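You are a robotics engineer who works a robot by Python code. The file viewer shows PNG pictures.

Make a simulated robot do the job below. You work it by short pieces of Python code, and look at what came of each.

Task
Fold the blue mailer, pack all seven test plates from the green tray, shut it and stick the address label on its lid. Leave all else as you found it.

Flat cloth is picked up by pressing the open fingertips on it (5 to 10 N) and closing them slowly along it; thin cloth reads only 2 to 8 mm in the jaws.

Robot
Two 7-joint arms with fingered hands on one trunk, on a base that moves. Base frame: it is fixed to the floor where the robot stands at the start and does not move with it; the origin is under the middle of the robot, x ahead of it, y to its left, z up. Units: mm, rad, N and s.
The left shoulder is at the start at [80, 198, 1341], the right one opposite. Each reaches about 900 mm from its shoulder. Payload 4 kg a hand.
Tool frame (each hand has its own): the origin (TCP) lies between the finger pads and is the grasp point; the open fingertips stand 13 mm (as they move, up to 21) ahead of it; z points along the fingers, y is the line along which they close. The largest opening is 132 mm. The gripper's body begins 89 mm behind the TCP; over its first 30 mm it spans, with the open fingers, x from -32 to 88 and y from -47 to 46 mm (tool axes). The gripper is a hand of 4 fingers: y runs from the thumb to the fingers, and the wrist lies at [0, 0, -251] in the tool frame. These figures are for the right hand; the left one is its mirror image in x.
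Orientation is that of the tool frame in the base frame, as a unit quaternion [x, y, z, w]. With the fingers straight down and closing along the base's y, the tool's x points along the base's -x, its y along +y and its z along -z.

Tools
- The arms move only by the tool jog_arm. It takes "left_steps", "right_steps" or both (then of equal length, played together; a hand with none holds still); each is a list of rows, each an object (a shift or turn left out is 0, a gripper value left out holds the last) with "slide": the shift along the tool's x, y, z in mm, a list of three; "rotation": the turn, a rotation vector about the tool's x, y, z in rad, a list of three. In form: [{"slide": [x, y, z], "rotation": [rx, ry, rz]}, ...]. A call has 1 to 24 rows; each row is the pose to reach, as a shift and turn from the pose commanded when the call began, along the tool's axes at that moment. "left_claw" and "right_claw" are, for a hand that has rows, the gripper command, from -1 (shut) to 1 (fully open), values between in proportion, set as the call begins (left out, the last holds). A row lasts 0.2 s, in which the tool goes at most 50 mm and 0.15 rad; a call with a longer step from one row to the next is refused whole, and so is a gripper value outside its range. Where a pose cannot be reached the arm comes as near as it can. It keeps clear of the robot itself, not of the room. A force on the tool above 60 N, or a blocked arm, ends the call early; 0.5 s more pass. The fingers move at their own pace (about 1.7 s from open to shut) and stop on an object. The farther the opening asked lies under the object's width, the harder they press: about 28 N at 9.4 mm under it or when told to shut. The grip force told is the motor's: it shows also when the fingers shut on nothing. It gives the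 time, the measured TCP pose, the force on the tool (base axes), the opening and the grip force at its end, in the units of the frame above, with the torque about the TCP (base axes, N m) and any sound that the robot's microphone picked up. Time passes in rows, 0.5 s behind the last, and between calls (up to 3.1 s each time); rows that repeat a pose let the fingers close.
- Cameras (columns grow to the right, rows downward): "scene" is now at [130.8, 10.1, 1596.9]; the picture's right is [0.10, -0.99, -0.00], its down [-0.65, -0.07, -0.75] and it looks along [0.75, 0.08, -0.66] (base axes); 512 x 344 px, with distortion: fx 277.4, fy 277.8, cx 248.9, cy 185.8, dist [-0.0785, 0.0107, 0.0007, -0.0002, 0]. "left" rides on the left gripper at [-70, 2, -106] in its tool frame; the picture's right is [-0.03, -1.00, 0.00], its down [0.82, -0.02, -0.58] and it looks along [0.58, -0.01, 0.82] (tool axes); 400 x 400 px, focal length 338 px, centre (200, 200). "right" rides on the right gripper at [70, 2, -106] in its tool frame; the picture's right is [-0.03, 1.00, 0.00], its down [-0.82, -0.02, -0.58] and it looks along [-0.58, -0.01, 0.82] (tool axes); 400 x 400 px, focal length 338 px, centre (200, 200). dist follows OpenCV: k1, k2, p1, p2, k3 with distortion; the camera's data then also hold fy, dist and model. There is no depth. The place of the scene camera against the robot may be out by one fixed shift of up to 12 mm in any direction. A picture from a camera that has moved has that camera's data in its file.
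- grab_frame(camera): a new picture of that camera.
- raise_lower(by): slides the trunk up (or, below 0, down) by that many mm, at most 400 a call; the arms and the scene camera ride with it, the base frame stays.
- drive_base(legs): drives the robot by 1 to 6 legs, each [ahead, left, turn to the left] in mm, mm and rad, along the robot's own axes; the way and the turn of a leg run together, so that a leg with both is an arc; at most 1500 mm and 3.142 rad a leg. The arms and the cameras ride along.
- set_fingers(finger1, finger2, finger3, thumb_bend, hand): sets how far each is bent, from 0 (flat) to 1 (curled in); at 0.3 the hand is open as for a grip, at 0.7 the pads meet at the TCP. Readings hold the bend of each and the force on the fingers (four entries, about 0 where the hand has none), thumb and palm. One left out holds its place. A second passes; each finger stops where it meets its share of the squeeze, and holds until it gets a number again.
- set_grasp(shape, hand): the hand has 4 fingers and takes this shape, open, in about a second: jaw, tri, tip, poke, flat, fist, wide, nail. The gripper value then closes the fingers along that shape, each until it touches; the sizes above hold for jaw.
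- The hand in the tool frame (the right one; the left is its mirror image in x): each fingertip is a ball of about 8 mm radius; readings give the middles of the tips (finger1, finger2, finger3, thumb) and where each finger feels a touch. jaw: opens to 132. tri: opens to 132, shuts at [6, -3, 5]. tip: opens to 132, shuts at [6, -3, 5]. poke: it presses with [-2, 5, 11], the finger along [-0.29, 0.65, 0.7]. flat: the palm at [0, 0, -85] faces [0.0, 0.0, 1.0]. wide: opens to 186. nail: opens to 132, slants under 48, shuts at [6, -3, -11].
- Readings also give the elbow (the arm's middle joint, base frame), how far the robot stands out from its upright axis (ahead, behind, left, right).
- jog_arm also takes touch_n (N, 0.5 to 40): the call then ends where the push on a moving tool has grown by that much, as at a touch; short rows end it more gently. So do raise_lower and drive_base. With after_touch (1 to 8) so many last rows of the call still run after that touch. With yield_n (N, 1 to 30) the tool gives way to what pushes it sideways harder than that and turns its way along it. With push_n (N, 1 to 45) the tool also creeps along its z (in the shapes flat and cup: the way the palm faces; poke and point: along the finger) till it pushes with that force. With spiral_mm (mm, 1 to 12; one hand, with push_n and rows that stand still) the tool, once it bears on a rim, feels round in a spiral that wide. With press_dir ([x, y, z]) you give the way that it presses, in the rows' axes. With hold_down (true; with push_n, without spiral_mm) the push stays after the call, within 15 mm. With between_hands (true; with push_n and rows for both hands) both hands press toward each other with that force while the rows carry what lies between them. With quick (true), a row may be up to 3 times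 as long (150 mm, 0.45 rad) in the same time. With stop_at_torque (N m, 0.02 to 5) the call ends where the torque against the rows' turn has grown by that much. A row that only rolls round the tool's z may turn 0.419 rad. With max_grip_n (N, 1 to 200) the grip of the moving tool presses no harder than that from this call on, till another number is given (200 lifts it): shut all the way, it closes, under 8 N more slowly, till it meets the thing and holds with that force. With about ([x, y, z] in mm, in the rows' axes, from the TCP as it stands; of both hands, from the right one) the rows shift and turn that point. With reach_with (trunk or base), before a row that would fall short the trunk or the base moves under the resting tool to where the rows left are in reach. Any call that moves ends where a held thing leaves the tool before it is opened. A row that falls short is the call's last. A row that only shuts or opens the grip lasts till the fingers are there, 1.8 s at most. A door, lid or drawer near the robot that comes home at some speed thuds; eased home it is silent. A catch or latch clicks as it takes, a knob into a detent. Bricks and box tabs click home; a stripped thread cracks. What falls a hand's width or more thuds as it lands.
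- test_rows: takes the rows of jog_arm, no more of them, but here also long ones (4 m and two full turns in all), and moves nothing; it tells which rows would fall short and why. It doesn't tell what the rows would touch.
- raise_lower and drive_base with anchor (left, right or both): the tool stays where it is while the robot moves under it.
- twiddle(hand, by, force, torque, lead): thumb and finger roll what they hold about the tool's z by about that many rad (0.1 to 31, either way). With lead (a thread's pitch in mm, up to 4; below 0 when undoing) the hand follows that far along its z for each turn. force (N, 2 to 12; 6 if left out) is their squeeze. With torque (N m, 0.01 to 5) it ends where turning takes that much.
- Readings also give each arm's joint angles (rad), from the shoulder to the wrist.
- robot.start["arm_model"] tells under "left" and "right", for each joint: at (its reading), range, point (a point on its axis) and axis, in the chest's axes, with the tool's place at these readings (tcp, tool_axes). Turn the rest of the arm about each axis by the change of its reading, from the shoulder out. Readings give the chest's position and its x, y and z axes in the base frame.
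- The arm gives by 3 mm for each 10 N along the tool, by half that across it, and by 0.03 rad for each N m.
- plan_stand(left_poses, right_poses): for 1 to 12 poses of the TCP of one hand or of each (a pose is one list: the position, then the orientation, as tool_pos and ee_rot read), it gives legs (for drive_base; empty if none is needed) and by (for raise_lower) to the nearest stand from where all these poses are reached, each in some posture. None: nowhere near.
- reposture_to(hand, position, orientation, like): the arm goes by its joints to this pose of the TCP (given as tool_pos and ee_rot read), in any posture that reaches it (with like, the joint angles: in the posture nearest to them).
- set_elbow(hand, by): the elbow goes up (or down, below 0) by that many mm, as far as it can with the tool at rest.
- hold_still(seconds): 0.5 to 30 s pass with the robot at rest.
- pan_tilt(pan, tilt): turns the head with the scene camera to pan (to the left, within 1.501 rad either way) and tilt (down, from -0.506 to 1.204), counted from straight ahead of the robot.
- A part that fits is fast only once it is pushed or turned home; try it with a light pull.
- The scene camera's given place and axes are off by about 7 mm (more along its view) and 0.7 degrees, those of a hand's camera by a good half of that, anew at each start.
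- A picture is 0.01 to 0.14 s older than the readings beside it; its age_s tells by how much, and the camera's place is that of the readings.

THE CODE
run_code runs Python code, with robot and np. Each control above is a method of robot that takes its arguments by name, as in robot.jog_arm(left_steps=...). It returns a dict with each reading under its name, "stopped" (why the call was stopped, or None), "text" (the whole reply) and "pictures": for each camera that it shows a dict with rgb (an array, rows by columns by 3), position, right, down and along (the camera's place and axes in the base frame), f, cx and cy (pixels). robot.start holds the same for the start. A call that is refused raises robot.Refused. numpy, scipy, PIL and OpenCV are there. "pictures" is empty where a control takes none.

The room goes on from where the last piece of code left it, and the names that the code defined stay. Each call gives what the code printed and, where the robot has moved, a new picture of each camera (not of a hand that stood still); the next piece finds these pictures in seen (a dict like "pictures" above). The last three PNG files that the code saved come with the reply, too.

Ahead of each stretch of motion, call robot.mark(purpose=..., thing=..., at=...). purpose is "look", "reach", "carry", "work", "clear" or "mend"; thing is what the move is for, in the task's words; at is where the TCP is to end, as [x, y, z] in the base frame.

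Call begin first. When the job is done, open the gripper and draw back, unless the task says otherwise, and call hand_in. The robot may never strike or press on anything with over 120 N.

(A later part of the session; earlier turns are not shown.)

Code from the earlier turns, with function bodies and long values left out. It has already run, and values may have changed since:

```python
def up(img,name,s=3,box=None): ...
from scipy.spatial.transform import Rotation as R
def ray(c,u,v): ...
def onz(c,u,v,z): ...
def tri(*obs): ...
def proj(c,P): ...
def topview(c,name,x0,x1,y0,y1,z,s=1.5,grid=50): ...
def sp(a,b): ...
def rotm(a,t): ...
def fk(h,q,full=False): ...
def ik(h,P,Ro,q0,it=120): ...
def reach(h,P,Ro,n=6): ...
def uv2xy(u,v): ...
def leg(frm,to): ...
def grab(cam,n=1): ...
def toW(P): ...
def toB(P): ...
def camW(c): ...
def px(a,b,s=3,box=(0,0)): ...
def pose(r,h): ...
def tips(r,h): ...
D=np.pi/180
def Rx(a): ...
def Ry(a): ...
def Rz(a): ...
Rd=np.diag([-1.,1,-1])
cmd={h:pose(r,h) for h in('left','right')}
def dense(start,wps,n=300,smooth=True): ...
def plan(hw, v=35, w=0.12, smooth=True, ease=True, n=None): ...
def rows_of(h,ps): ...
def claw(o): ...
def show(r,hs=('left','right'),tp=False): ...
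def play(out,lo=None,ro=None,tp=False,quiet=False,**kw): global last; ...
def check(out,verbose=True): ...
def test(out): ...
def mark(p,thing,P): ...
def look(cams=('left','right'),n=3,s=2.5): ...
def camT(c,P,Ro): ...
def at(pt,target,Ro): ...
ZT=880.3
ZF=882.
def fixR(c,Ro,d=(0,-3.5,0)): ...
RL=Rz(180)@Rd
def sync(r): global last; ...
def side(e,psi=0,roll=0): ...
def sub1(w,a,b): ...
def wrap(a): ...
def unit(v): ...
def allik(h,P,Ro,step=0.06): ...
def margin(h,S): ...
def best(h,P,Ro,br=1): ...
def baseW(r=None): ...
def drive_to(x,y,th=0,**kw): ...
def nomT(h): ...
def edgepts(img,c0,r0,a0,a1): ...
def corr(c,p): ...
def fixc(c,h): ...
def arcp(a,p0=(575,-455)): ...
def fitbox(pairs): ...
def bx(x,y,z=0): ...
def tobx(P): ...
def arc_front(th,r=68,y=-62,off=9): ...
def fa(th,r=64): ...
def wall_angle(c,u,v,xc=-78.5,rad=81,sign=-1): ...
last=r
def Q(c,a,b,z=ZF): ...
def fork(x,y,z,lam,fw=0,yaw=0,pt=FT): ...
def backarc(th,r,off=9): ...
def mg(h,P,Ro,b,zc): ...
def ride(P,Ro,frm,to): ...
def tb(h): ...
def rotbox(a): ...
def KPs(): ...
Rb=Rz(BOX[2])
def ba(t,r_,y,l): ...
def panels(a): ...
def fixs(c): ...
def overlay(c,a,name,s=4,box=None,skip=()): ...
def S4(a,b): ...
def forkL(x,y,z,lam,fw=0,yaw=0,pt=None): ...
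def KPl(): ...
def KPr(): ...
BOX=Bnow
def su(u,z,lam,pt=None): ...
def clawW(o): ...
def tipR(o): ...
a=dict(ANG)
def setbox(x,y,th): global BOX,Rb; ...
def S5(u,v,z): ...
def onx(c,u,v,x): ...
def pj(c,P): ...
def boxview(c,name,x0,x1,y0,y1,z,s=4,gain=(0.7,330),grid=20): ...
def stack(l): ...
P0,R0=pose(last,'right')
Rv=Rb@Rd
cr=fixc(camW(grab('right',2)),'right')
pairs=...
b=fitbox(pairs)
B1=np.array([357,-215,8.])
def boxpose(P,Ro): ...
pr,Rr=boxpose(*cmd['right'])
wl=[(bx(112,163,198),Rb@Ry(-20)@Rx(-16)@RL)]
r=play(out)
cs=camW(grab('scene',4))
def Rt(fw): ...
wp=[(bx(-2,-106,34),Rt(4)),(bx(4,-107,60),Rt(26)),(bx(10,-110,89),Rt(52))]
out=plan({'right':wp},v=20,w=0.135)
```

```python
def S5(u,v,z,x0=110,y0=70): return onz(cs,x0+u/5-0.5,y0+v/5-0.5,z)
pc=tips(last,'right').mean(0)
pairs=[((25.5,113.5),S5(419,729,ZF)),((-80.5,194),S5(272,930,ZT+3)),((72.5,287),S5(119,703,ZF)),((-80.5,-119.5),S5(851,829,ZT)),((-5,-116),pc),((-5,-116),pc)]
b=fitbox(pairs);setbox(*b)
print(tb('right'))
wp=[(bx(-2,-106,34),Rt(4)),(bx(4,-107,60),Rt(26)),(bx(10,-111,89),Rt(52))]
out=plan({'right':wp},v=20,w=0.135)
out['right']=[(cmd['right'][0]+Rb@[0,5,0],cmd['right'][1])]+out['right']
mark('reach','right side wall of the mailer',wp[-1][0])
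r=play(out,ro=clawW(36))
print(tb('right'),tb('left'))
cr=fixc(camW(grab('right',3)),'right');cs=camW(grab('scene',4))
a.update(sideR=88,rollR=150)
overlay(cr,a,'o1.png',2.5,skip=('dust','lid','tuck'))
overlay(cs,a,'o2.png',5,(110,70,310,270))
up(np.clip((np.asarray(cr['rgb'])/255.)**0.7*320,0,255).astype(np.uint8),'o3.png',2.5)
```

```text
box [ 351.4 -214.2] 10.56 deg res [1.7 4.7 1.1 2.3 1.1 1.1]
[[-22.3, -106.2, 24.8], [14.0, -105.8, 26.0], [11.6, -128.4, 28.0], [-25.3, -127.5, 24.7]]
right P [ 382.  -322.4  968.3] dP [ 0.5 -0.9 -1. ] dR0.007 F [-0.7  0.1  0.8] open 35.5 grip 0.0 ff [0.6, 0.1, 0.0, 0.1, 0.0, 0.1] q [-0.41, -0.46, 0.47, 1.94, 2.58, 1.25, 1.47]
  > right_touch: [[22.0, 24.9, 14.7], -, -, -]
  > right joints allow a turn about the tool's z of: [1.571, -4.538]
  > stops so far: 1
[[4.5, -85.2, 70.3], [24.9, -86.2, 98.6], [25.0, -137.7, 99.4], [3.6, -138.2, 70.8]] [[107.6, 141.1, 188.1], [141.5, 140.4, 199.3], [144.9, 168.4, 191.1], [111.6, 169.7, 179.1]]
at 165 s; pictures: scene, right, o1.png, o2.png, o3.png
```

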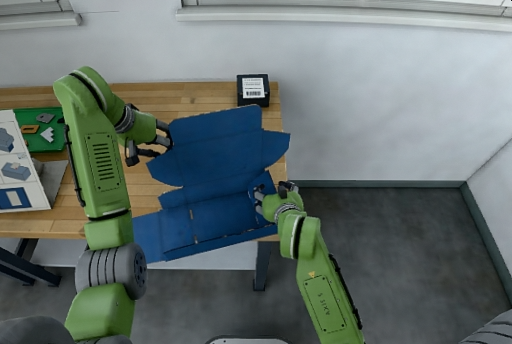

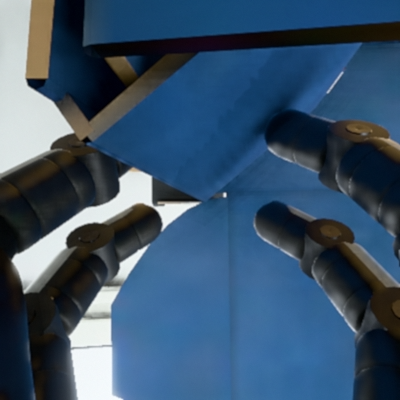

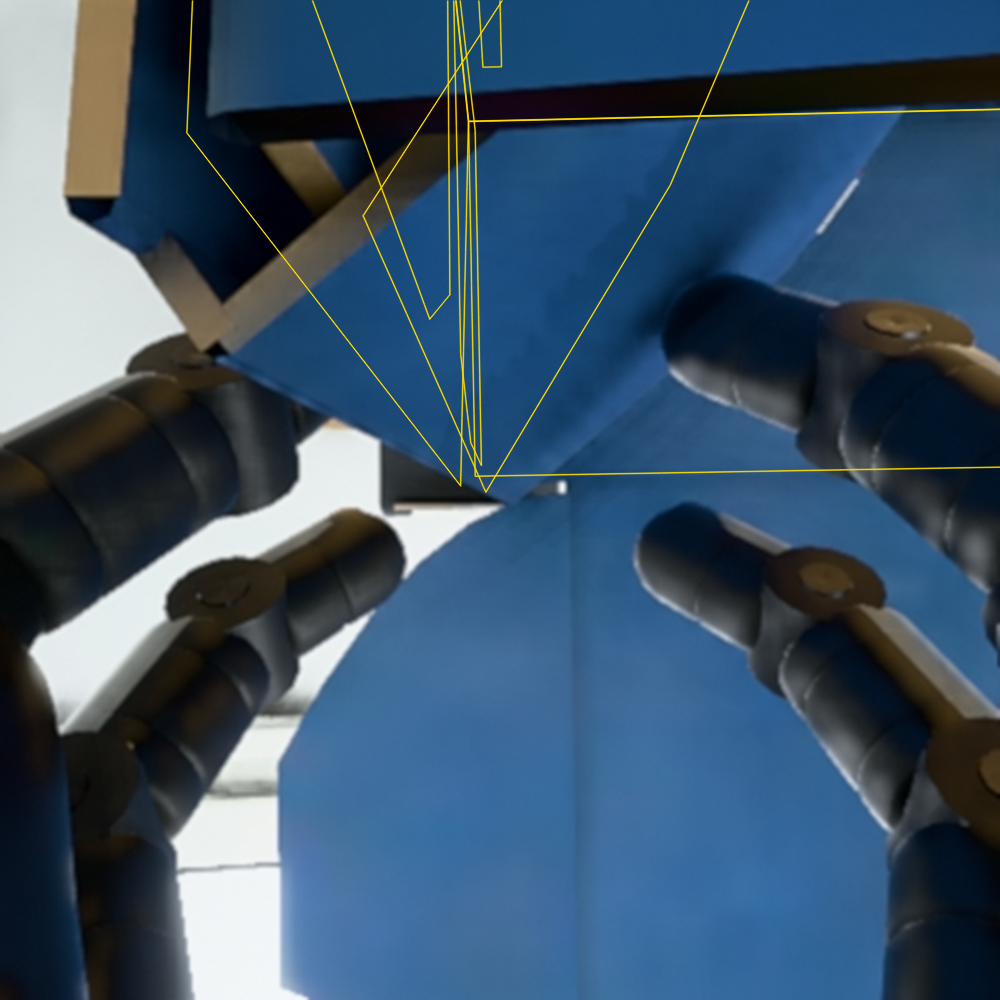

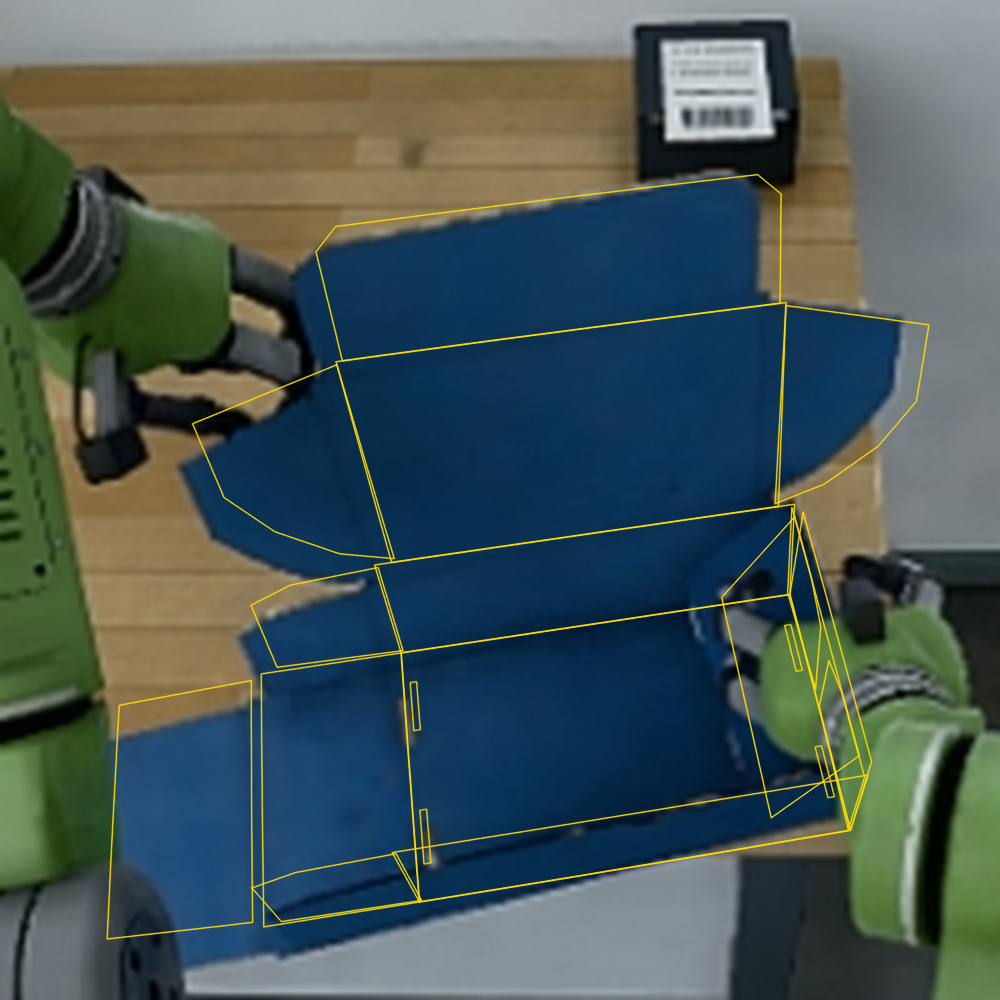

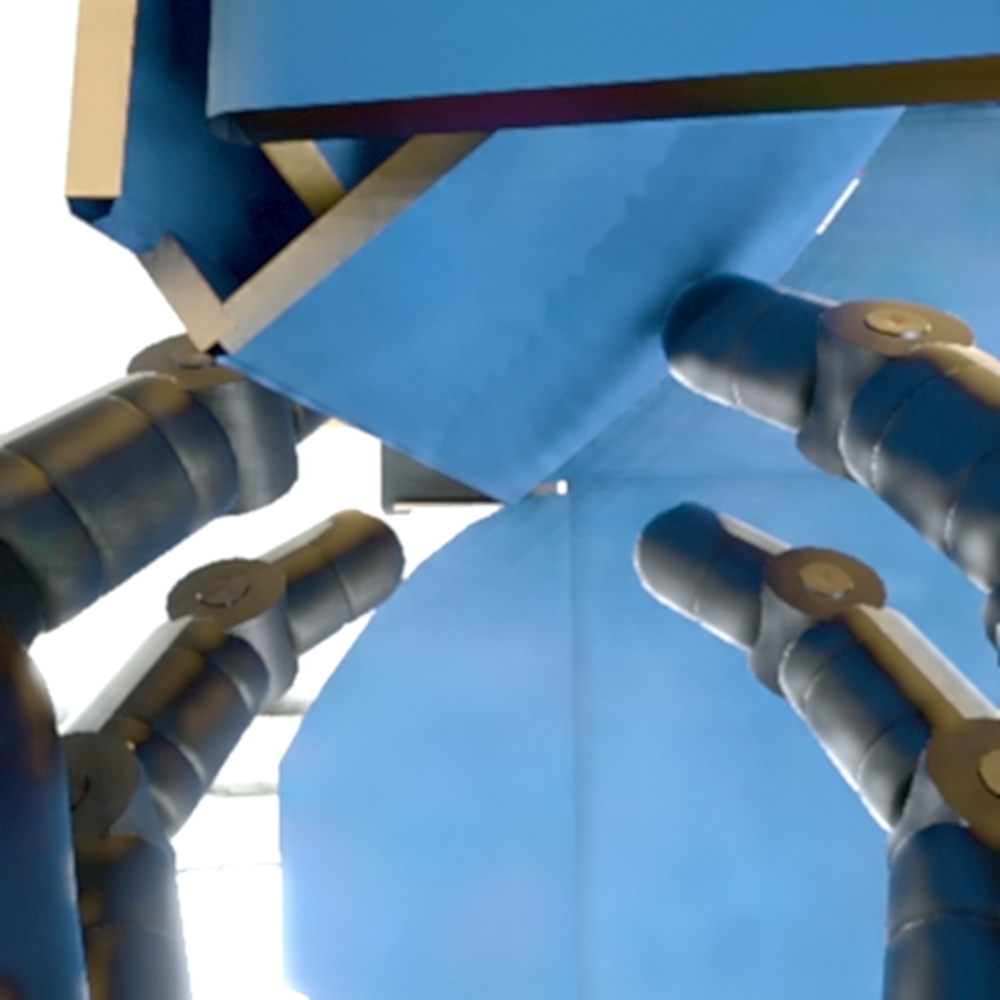

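```python
print(tobx(cr['position']).round(1))
for nm,p,x in [('apex near',(215,352),-76),('apex far',(513,502),76),('wall top near out',(67,197),-79.5),('wall top near in',(120,197),-79.5),('wall low out',(79,2),-79.5),('strip start',(155,243),-76),('inner edge',(450,133),-76),('front top L',(212,115),-86),('lid hinge',(568,480),88)]:
    print(nm,onx(cr,*p,x).round(1))
pairs=[((25.5,113.5),S5(410,743,ZF)),((-80.5,194),S5(280,958,ZT+3)),((-80.5,-119.5),S5(832,822,ZT)),((79.5,201),S5(252,700,ZF))]
up(cs['rgb'],'o2.png',5,(110,70,310,270))
```

```text
[-109.  -110.9  100.3]
apex near [ -76.  -122.6   92.2]
apex far [  76.  -110.5   89.3]
wall top near out [ -79.5 -126.7   87.3]
wall top near in [ -79.5 -124.8   87.3]
wall low out [ -79.5 -126.4   80. ]
strip start [ -76.  -125.    87.7]
inner edge [ -76.  -113.1   83.4]
front top L [ -86.  -119.1   87.9]
lid hinge [ 88.  -97.6  83.6]
at 165 s; pictures: o2.png
```

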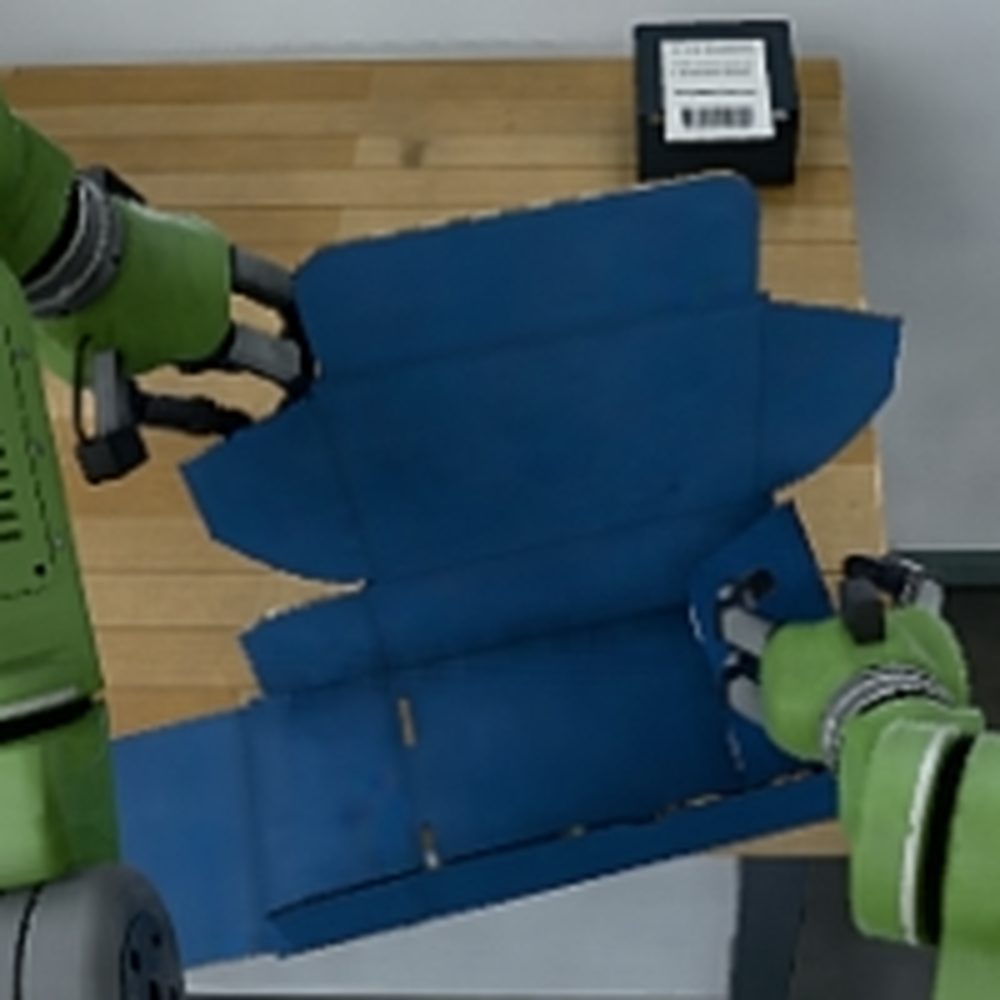

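```python
pairs=[((57.8,113.5),S5(402,700,ZF)),((25.5,113.5),S5(410,745,ZF)),((-25.5,113.5),S5(424,827,ZF)),((-80.5,194),S5(280,958,ZT+3)),((79.5,201),S5(250,700,ZF)),((76,-117),S5(793,502,ZT+90)),((76,-117),bx(85,-110.5,0))]
b=fitbox(pairs);setbox(*b)
print(tb('right'),tobx(cr['position']).round(1))
for nm,p,x in [('apex near',(215,352),-76),('apex far',(513,502),76),('wall top near out',(67,197),-79.5),('wall top near in',(120,197),-79.5),('wall low out',(79,2),-79.5)]:
    print(nm,onx(cr,*p,x).round(1))
```

```text
box [ 348.9 -212.9] 14.81 deg res [1.6 1.3 0.9 5.8 1.7 8.2 3. ]
[[0.2, -87.2, 70.3], [20.5, -89.8, 98.6], [16.8, -141.1, 99.4], [-4.6, -140.0, 70.8]] [-114.9 -104.5  100.3]
apex near [ -76.  -121.5   90.4]
apex far [  76.  -118.3   88.9]
wall top near out [ -79.5 -126.9   84. ]
wall top near in [ -79.5 -124.4   84.1]
wall low out [ -79.5 -126.5   74.9]
at 165 s; pictures: none, as the robot has not moved
```

```python
wp=[(bx(9,-112,90.5),Rt(52))]
out=plan({'right':wp},v=10,w=0.09,ease=False);print(len(out['right']))
mark('work','right side wall of the mailer',wp[-1][0])
r=play(out,ro=0,max_grip_n=28,quiet=True)
r=play({'right':[cmd['right']]},ro=0)
print(tb('right'),r['right_bend'])
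cr=fixc(camW(grab('right',3)),'right');cs=camW(grab('scene',4))
def bright(c,name,s=2.5,box=None): up(np.clip((np.asarray(c['rgb'])/255.)**0.7*320,0,255).astype(np.uint8),name,s,box)
bright(cr,'o3.png');overlay(cs,a,'o2.png',5,(110,70,310,270))
```

```text
1
right P [ 385.  -318.5  969.3] dP [-1.2  0.3 -1.5] dR0.007 F [-0.3 -0.1  0.4] open 18.9 grip 9.5 ff [0.1, 0.1, 0.1, 0.1, 0.0, 0.0] q [-0.35, -0.46, 0.47, 1.94, 2.71, 1.23, 1.33]
  > right joints allow a turn about the tool's z of: [1.571, -4.363]
  > stops so far: 1
[[0.8, -84.4, 71.4], [23.8, -103.5, 99.6], [23.4, -119.7, 98.9], [0.4, -132.0, 71.3]] [0.59, 0.7, 0.7, 0.62]
at 167 s; pictures: scene, right, o3.png, o2.png
```

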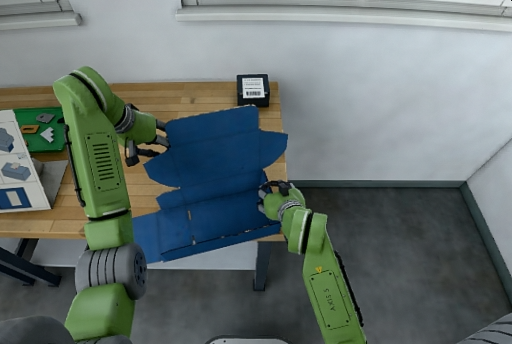

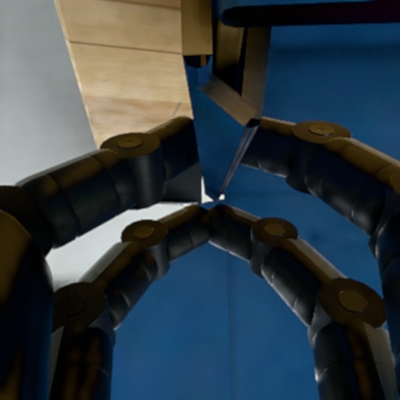

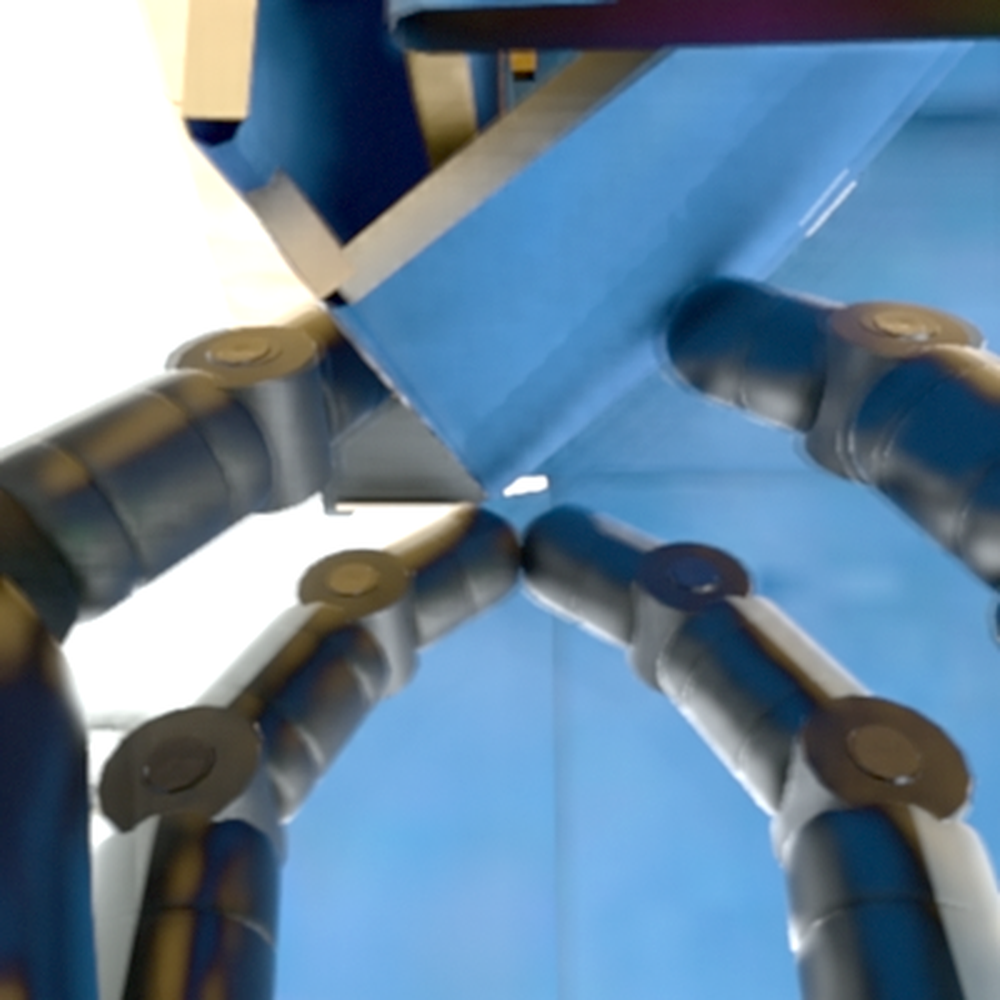

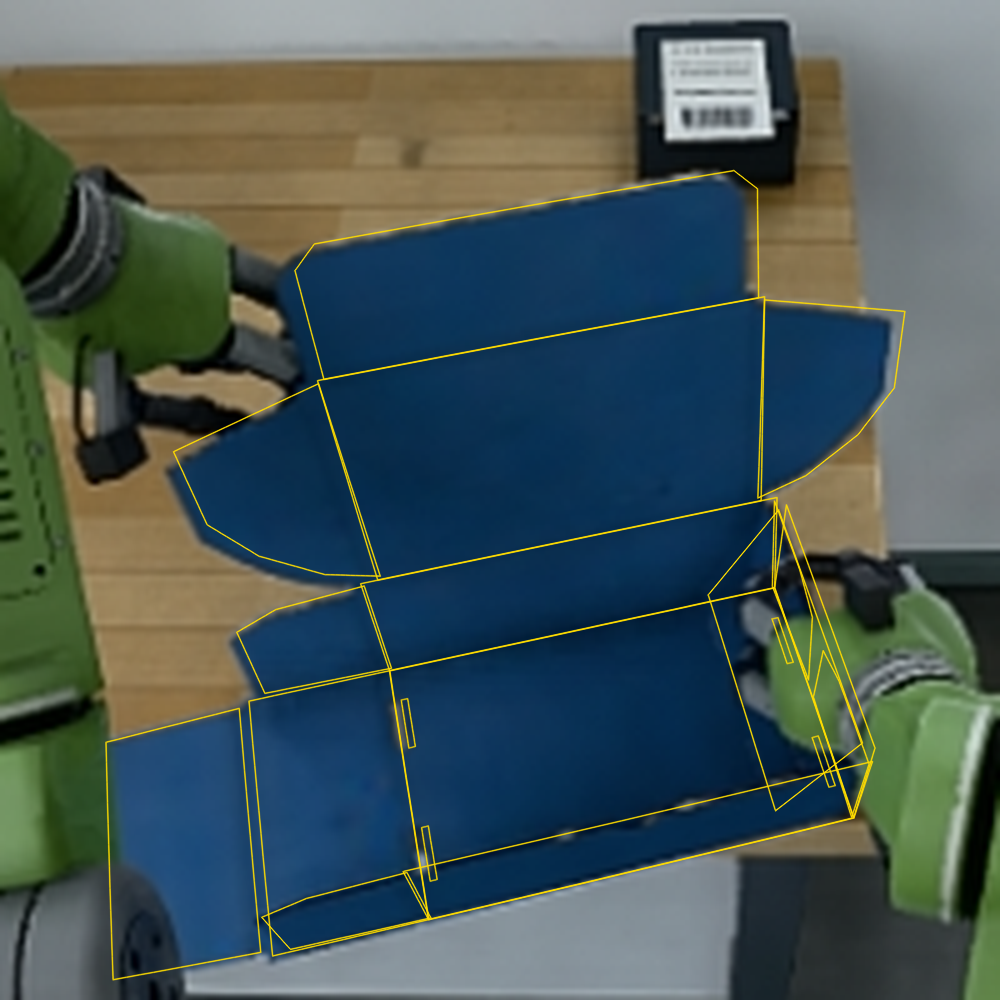

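```python
cr=fixc(camW(grab('right',4)),'right')
bright(cr,'o3.png');bright(cr,'o1.png',7,(150,0,290,140))
cs=camW(grab('scene',4));overlay(cs,a,'o2.png',5,(110,70,310,270))
```

```text
at 167 s; pictures: o3.png, o1.png, o2.png
```

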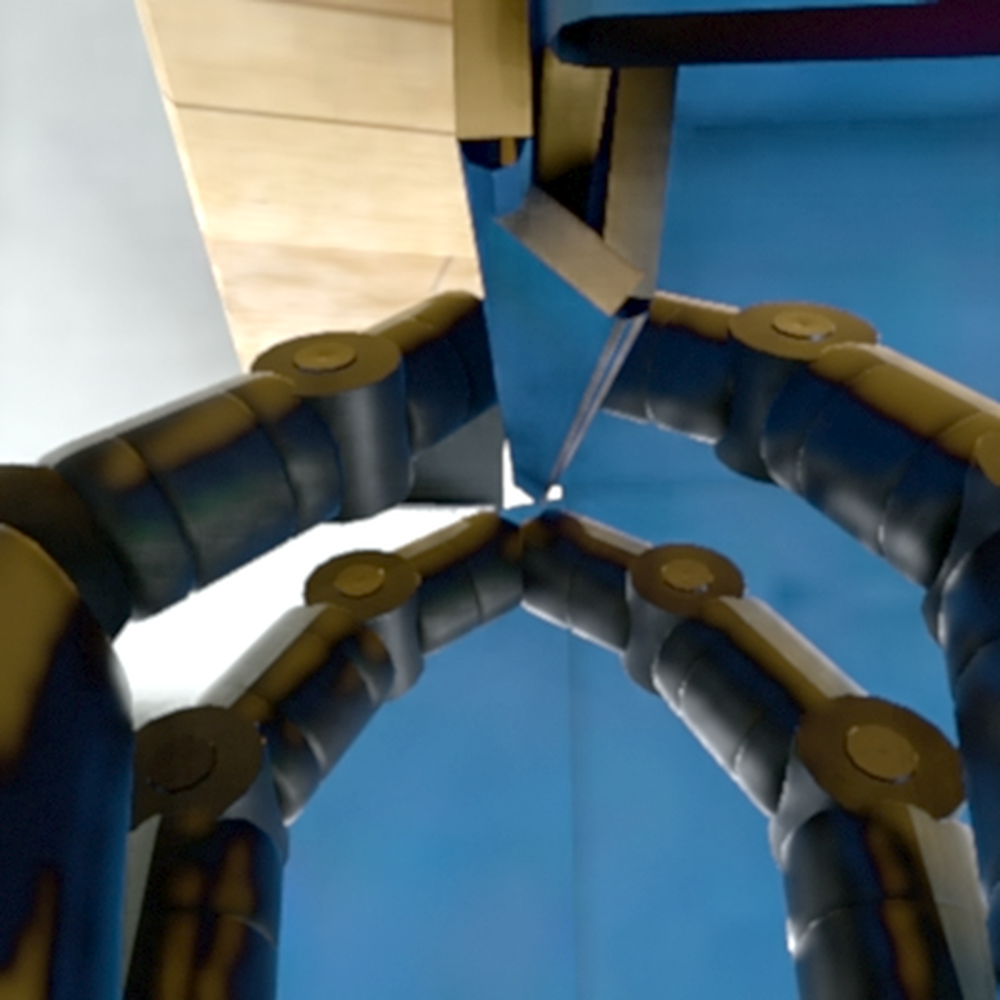

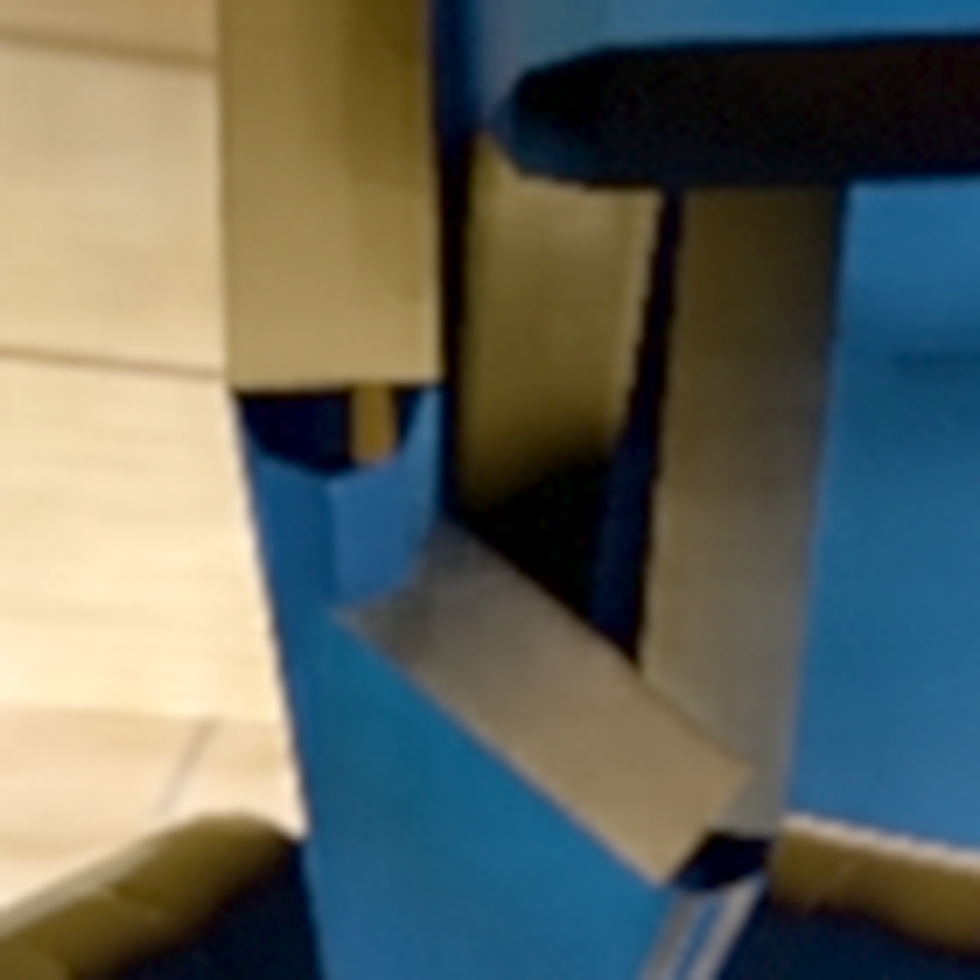

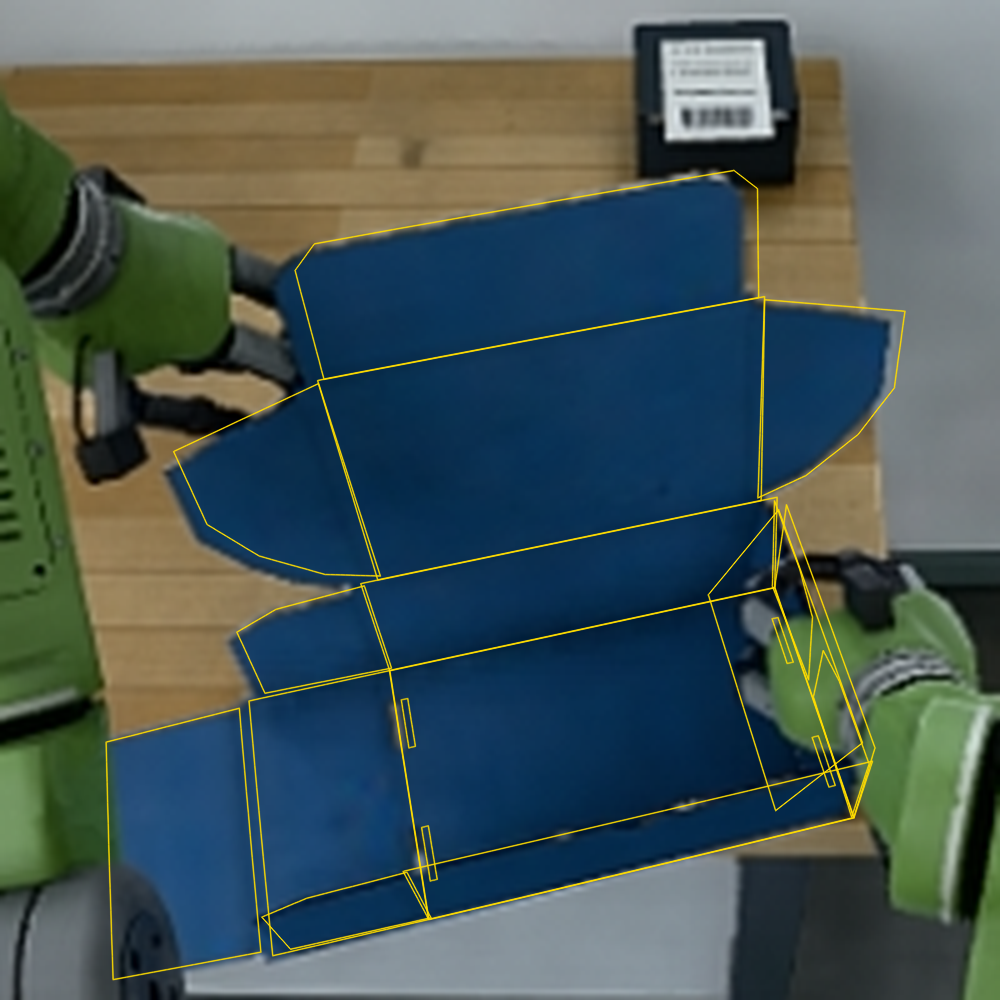

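```python
P0,R0=cmd['right']
out={'right':[(P0-[0,0,3.0*k],R0) for k in range(1,9)]}
mark('work','right side wall of the mailer',out['right'][-1][0])
r=play(out,touch_n=36)
print(tb('right'),r['right_bend'],tobx(pose(r,'right')[0]))
cr=fixc(camW(grab('right',3)),'right');bright(cr,'o3.png')
```

```text
right P [ 386.7 -318.6  964.1] dP [ 0.5  0.2 17.3] dR0.025 F [ 0.4 -4.3 28.3] open 8.0 grip 28.4 ff [22.2, 0.1, 0.0, 0.0, 25.2, 0.1] q [-0.35, -0.45, 0.45, 1.92, 2.73, 1.16, 1.36]
  > left_touch: [[-27.7, 45.0, -41.9], -, -, -]
  > right_touch: [[17.7, 7.3, 2.6], -, -, [17.0, -2.1, 1.6]]
  > right joints allow a turn about the tool's z of: [1.571, -4.363]
  > stops so far: 1
[[-0.7, -100.8, 68.1], [24.1, -107.5, 95.7], [24.1, -116.8, 95.4], [0.1, -119.2, 69.5]] [0.7, 0.71, 0.71, 0.67] [   9.5 -111.9   83.8]
at 169 s; pictures: scene, right, o3.png
```

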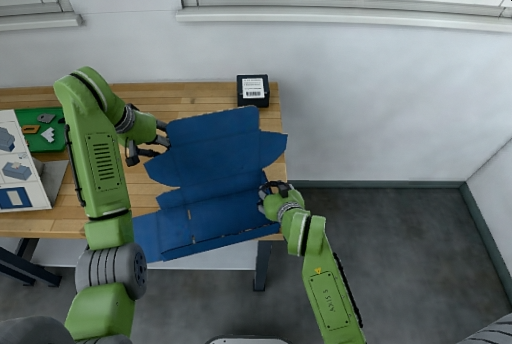

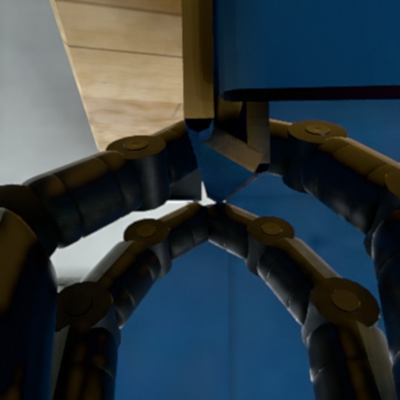

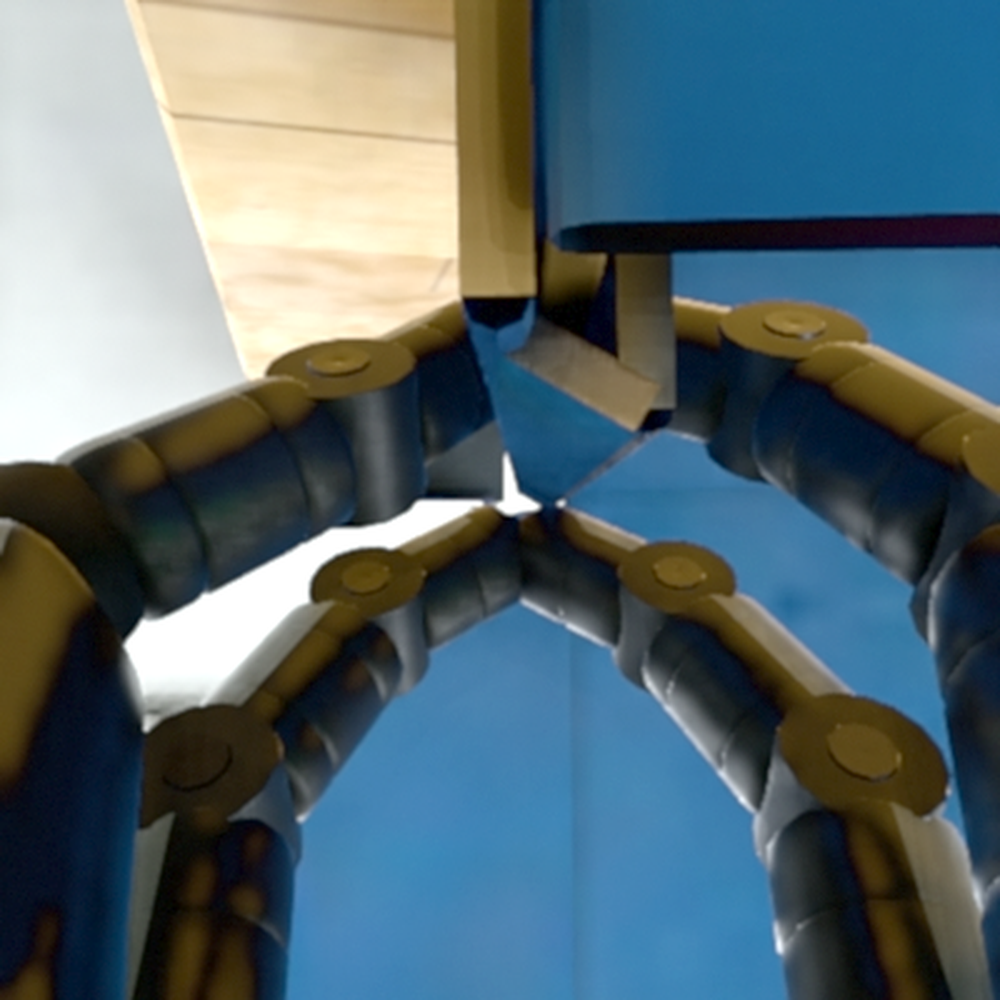

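```python
P0,R0=cmd['right']
out={'right':[(P0-[0,0,3.0*k],R0) for k in range(1,6)]}
mark('work','right side wall of the mailer',pose(last,'right')[0]-[0,0,4])
r=play(out,touch_n=19,max_grip_n=13)
print(tb('right'),r['right_bend'],tobx(pose(r,'right')[0]))
cr=fixc(camW(grab('right',3)),'right');bright(cr,'o3.png')
```

```text
right P [ 386.4 -316.8  961.6] dP [ 0.2  2.1 29.8] dR0.057 F [-3.1 -1.2 45.5] open 6.5 grip 13.5 ff [8.2, 49.0, 0.0, 0.1, 12.5, 0.0] q [-0.36, -0.45, 0.42, 1.91, 2.74, 1.08, 1.39]
  > left_touch: [[-27.0, 45.2, -40.7], -, -, -]
  > right_touch: [[18.0, 4.5, 1.1], [-15.1, 0.3, 11.6], -, [17.6, -3.9, 3.0]]
  > right joints allow a turn about the tool's z of: [1.571, -4.363]
  > heard: click, click
  > stops so far: 1
[[-0.1, -99.1, 65.3], [23.5, -106.7, 93.6], [25.1, -115.5, 92.9], [2.2, -119.1, 65.0]] [0.7, 0.72, 0.7, 0.67] [   9.7 -110.1   81.3]
at 170 s; pictures: scene, right, o3.png
```

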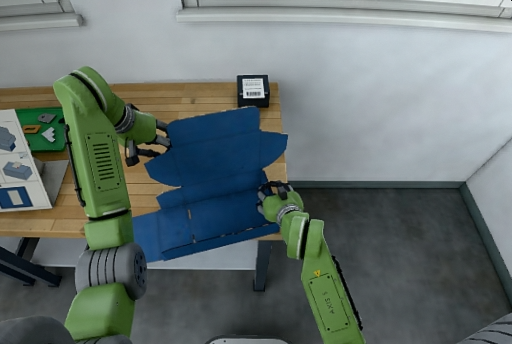

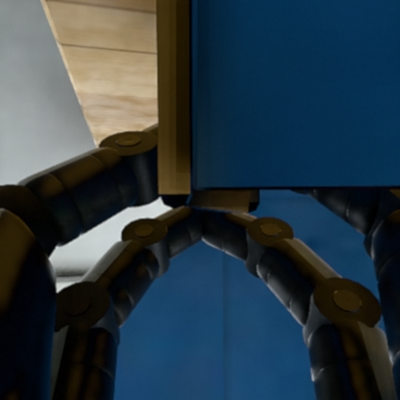

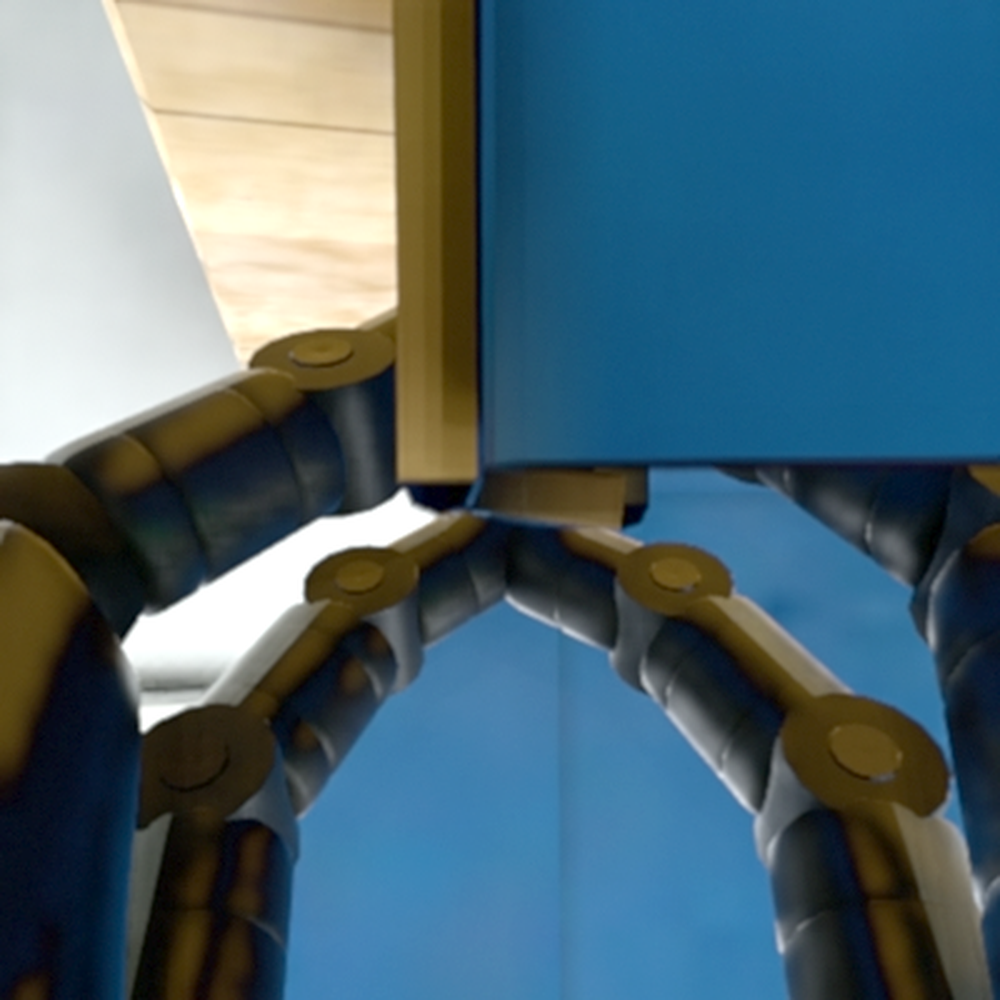

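```python
P0,R0=cmd['right']
out={'right':[(P0+[0,0,z],R0) for z in (14,28,34)]}
mark('clear','right side wall of the mailer',out['right'][-1][0])
r=play(out,quiet=True)
wl=[(bx(165,165,190),Rb@Ry(-16)@Rx(-16)@RL),(bx(185,215,178),Rb@Ry(-10)@Rx(-14)@RL)]
print(tobx(cmd['left'][0]))
wp=[(cmd['right'][0]+[0,0,3],Rt(52)),(bx(8,-105,122),Rt(38))]
out=plan({'right':wp,'left':wl},v=22);check(out)
out['right']=[out['right'][0]]*0+out['right']
r=play(out,ro=clawW(60),max_grip_n=28)
cr=fixc(camW(grab('right',3)),'right');bright(cr,'o3.png')
cs=camW(grab('scene',6));a.update(sideR=90,rollR=180,lid=-14,back=83);overlay(cs,a,'o2.png',5,(110,70,310,270));up(cs['rgb'],'o1.png',5,(110,70,310,270))
```

```text
[137.8 144.4 198. ]
right 6 rows, worst ik 0.0 q end [-0.36, -0.35, 0.69, 1.83, 2.5, 1.82, 1.09]
left 6 rows, worst ik 0.1 q end [0.31, 0.31, 0.82, 1.01, 2.37, 2.59, 0.56]
right P [ 382.1 -311.9 1001.9] dP [-1.4  0.5 -0.4] dR0.007 F [-0.5  1.1  0.8] open 60.3 grip 0.1 ff [0.0, 0.0, 0.0, 0.1, 0.0, 0.1] q [-0.36, -0.35, 0.69, 1.83, 2.5, 1.82, 1.09]
left P [ 471.9   44.3 1055.7] dP [-1.   2.1 -2.6] dR0.014 F [-0.5  0.4  0.6] open 13.3 grip 0.0 ff [0.0, 0.0, 0.0, 0.0, 0.0, 0.0] q [0.32, 0.31, 0.82, 1.01, 2.35, 2.6, 0.55]
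  > left joints allow a turn about the tool's z of: [3.84, -2.618]
  > right joints allow a turn about the tool's z of: [1.92, -4.189]
  > stops so far: 1
at 174 s; pictures: scene, right, left, o3.png, o2.png, o1.png
```

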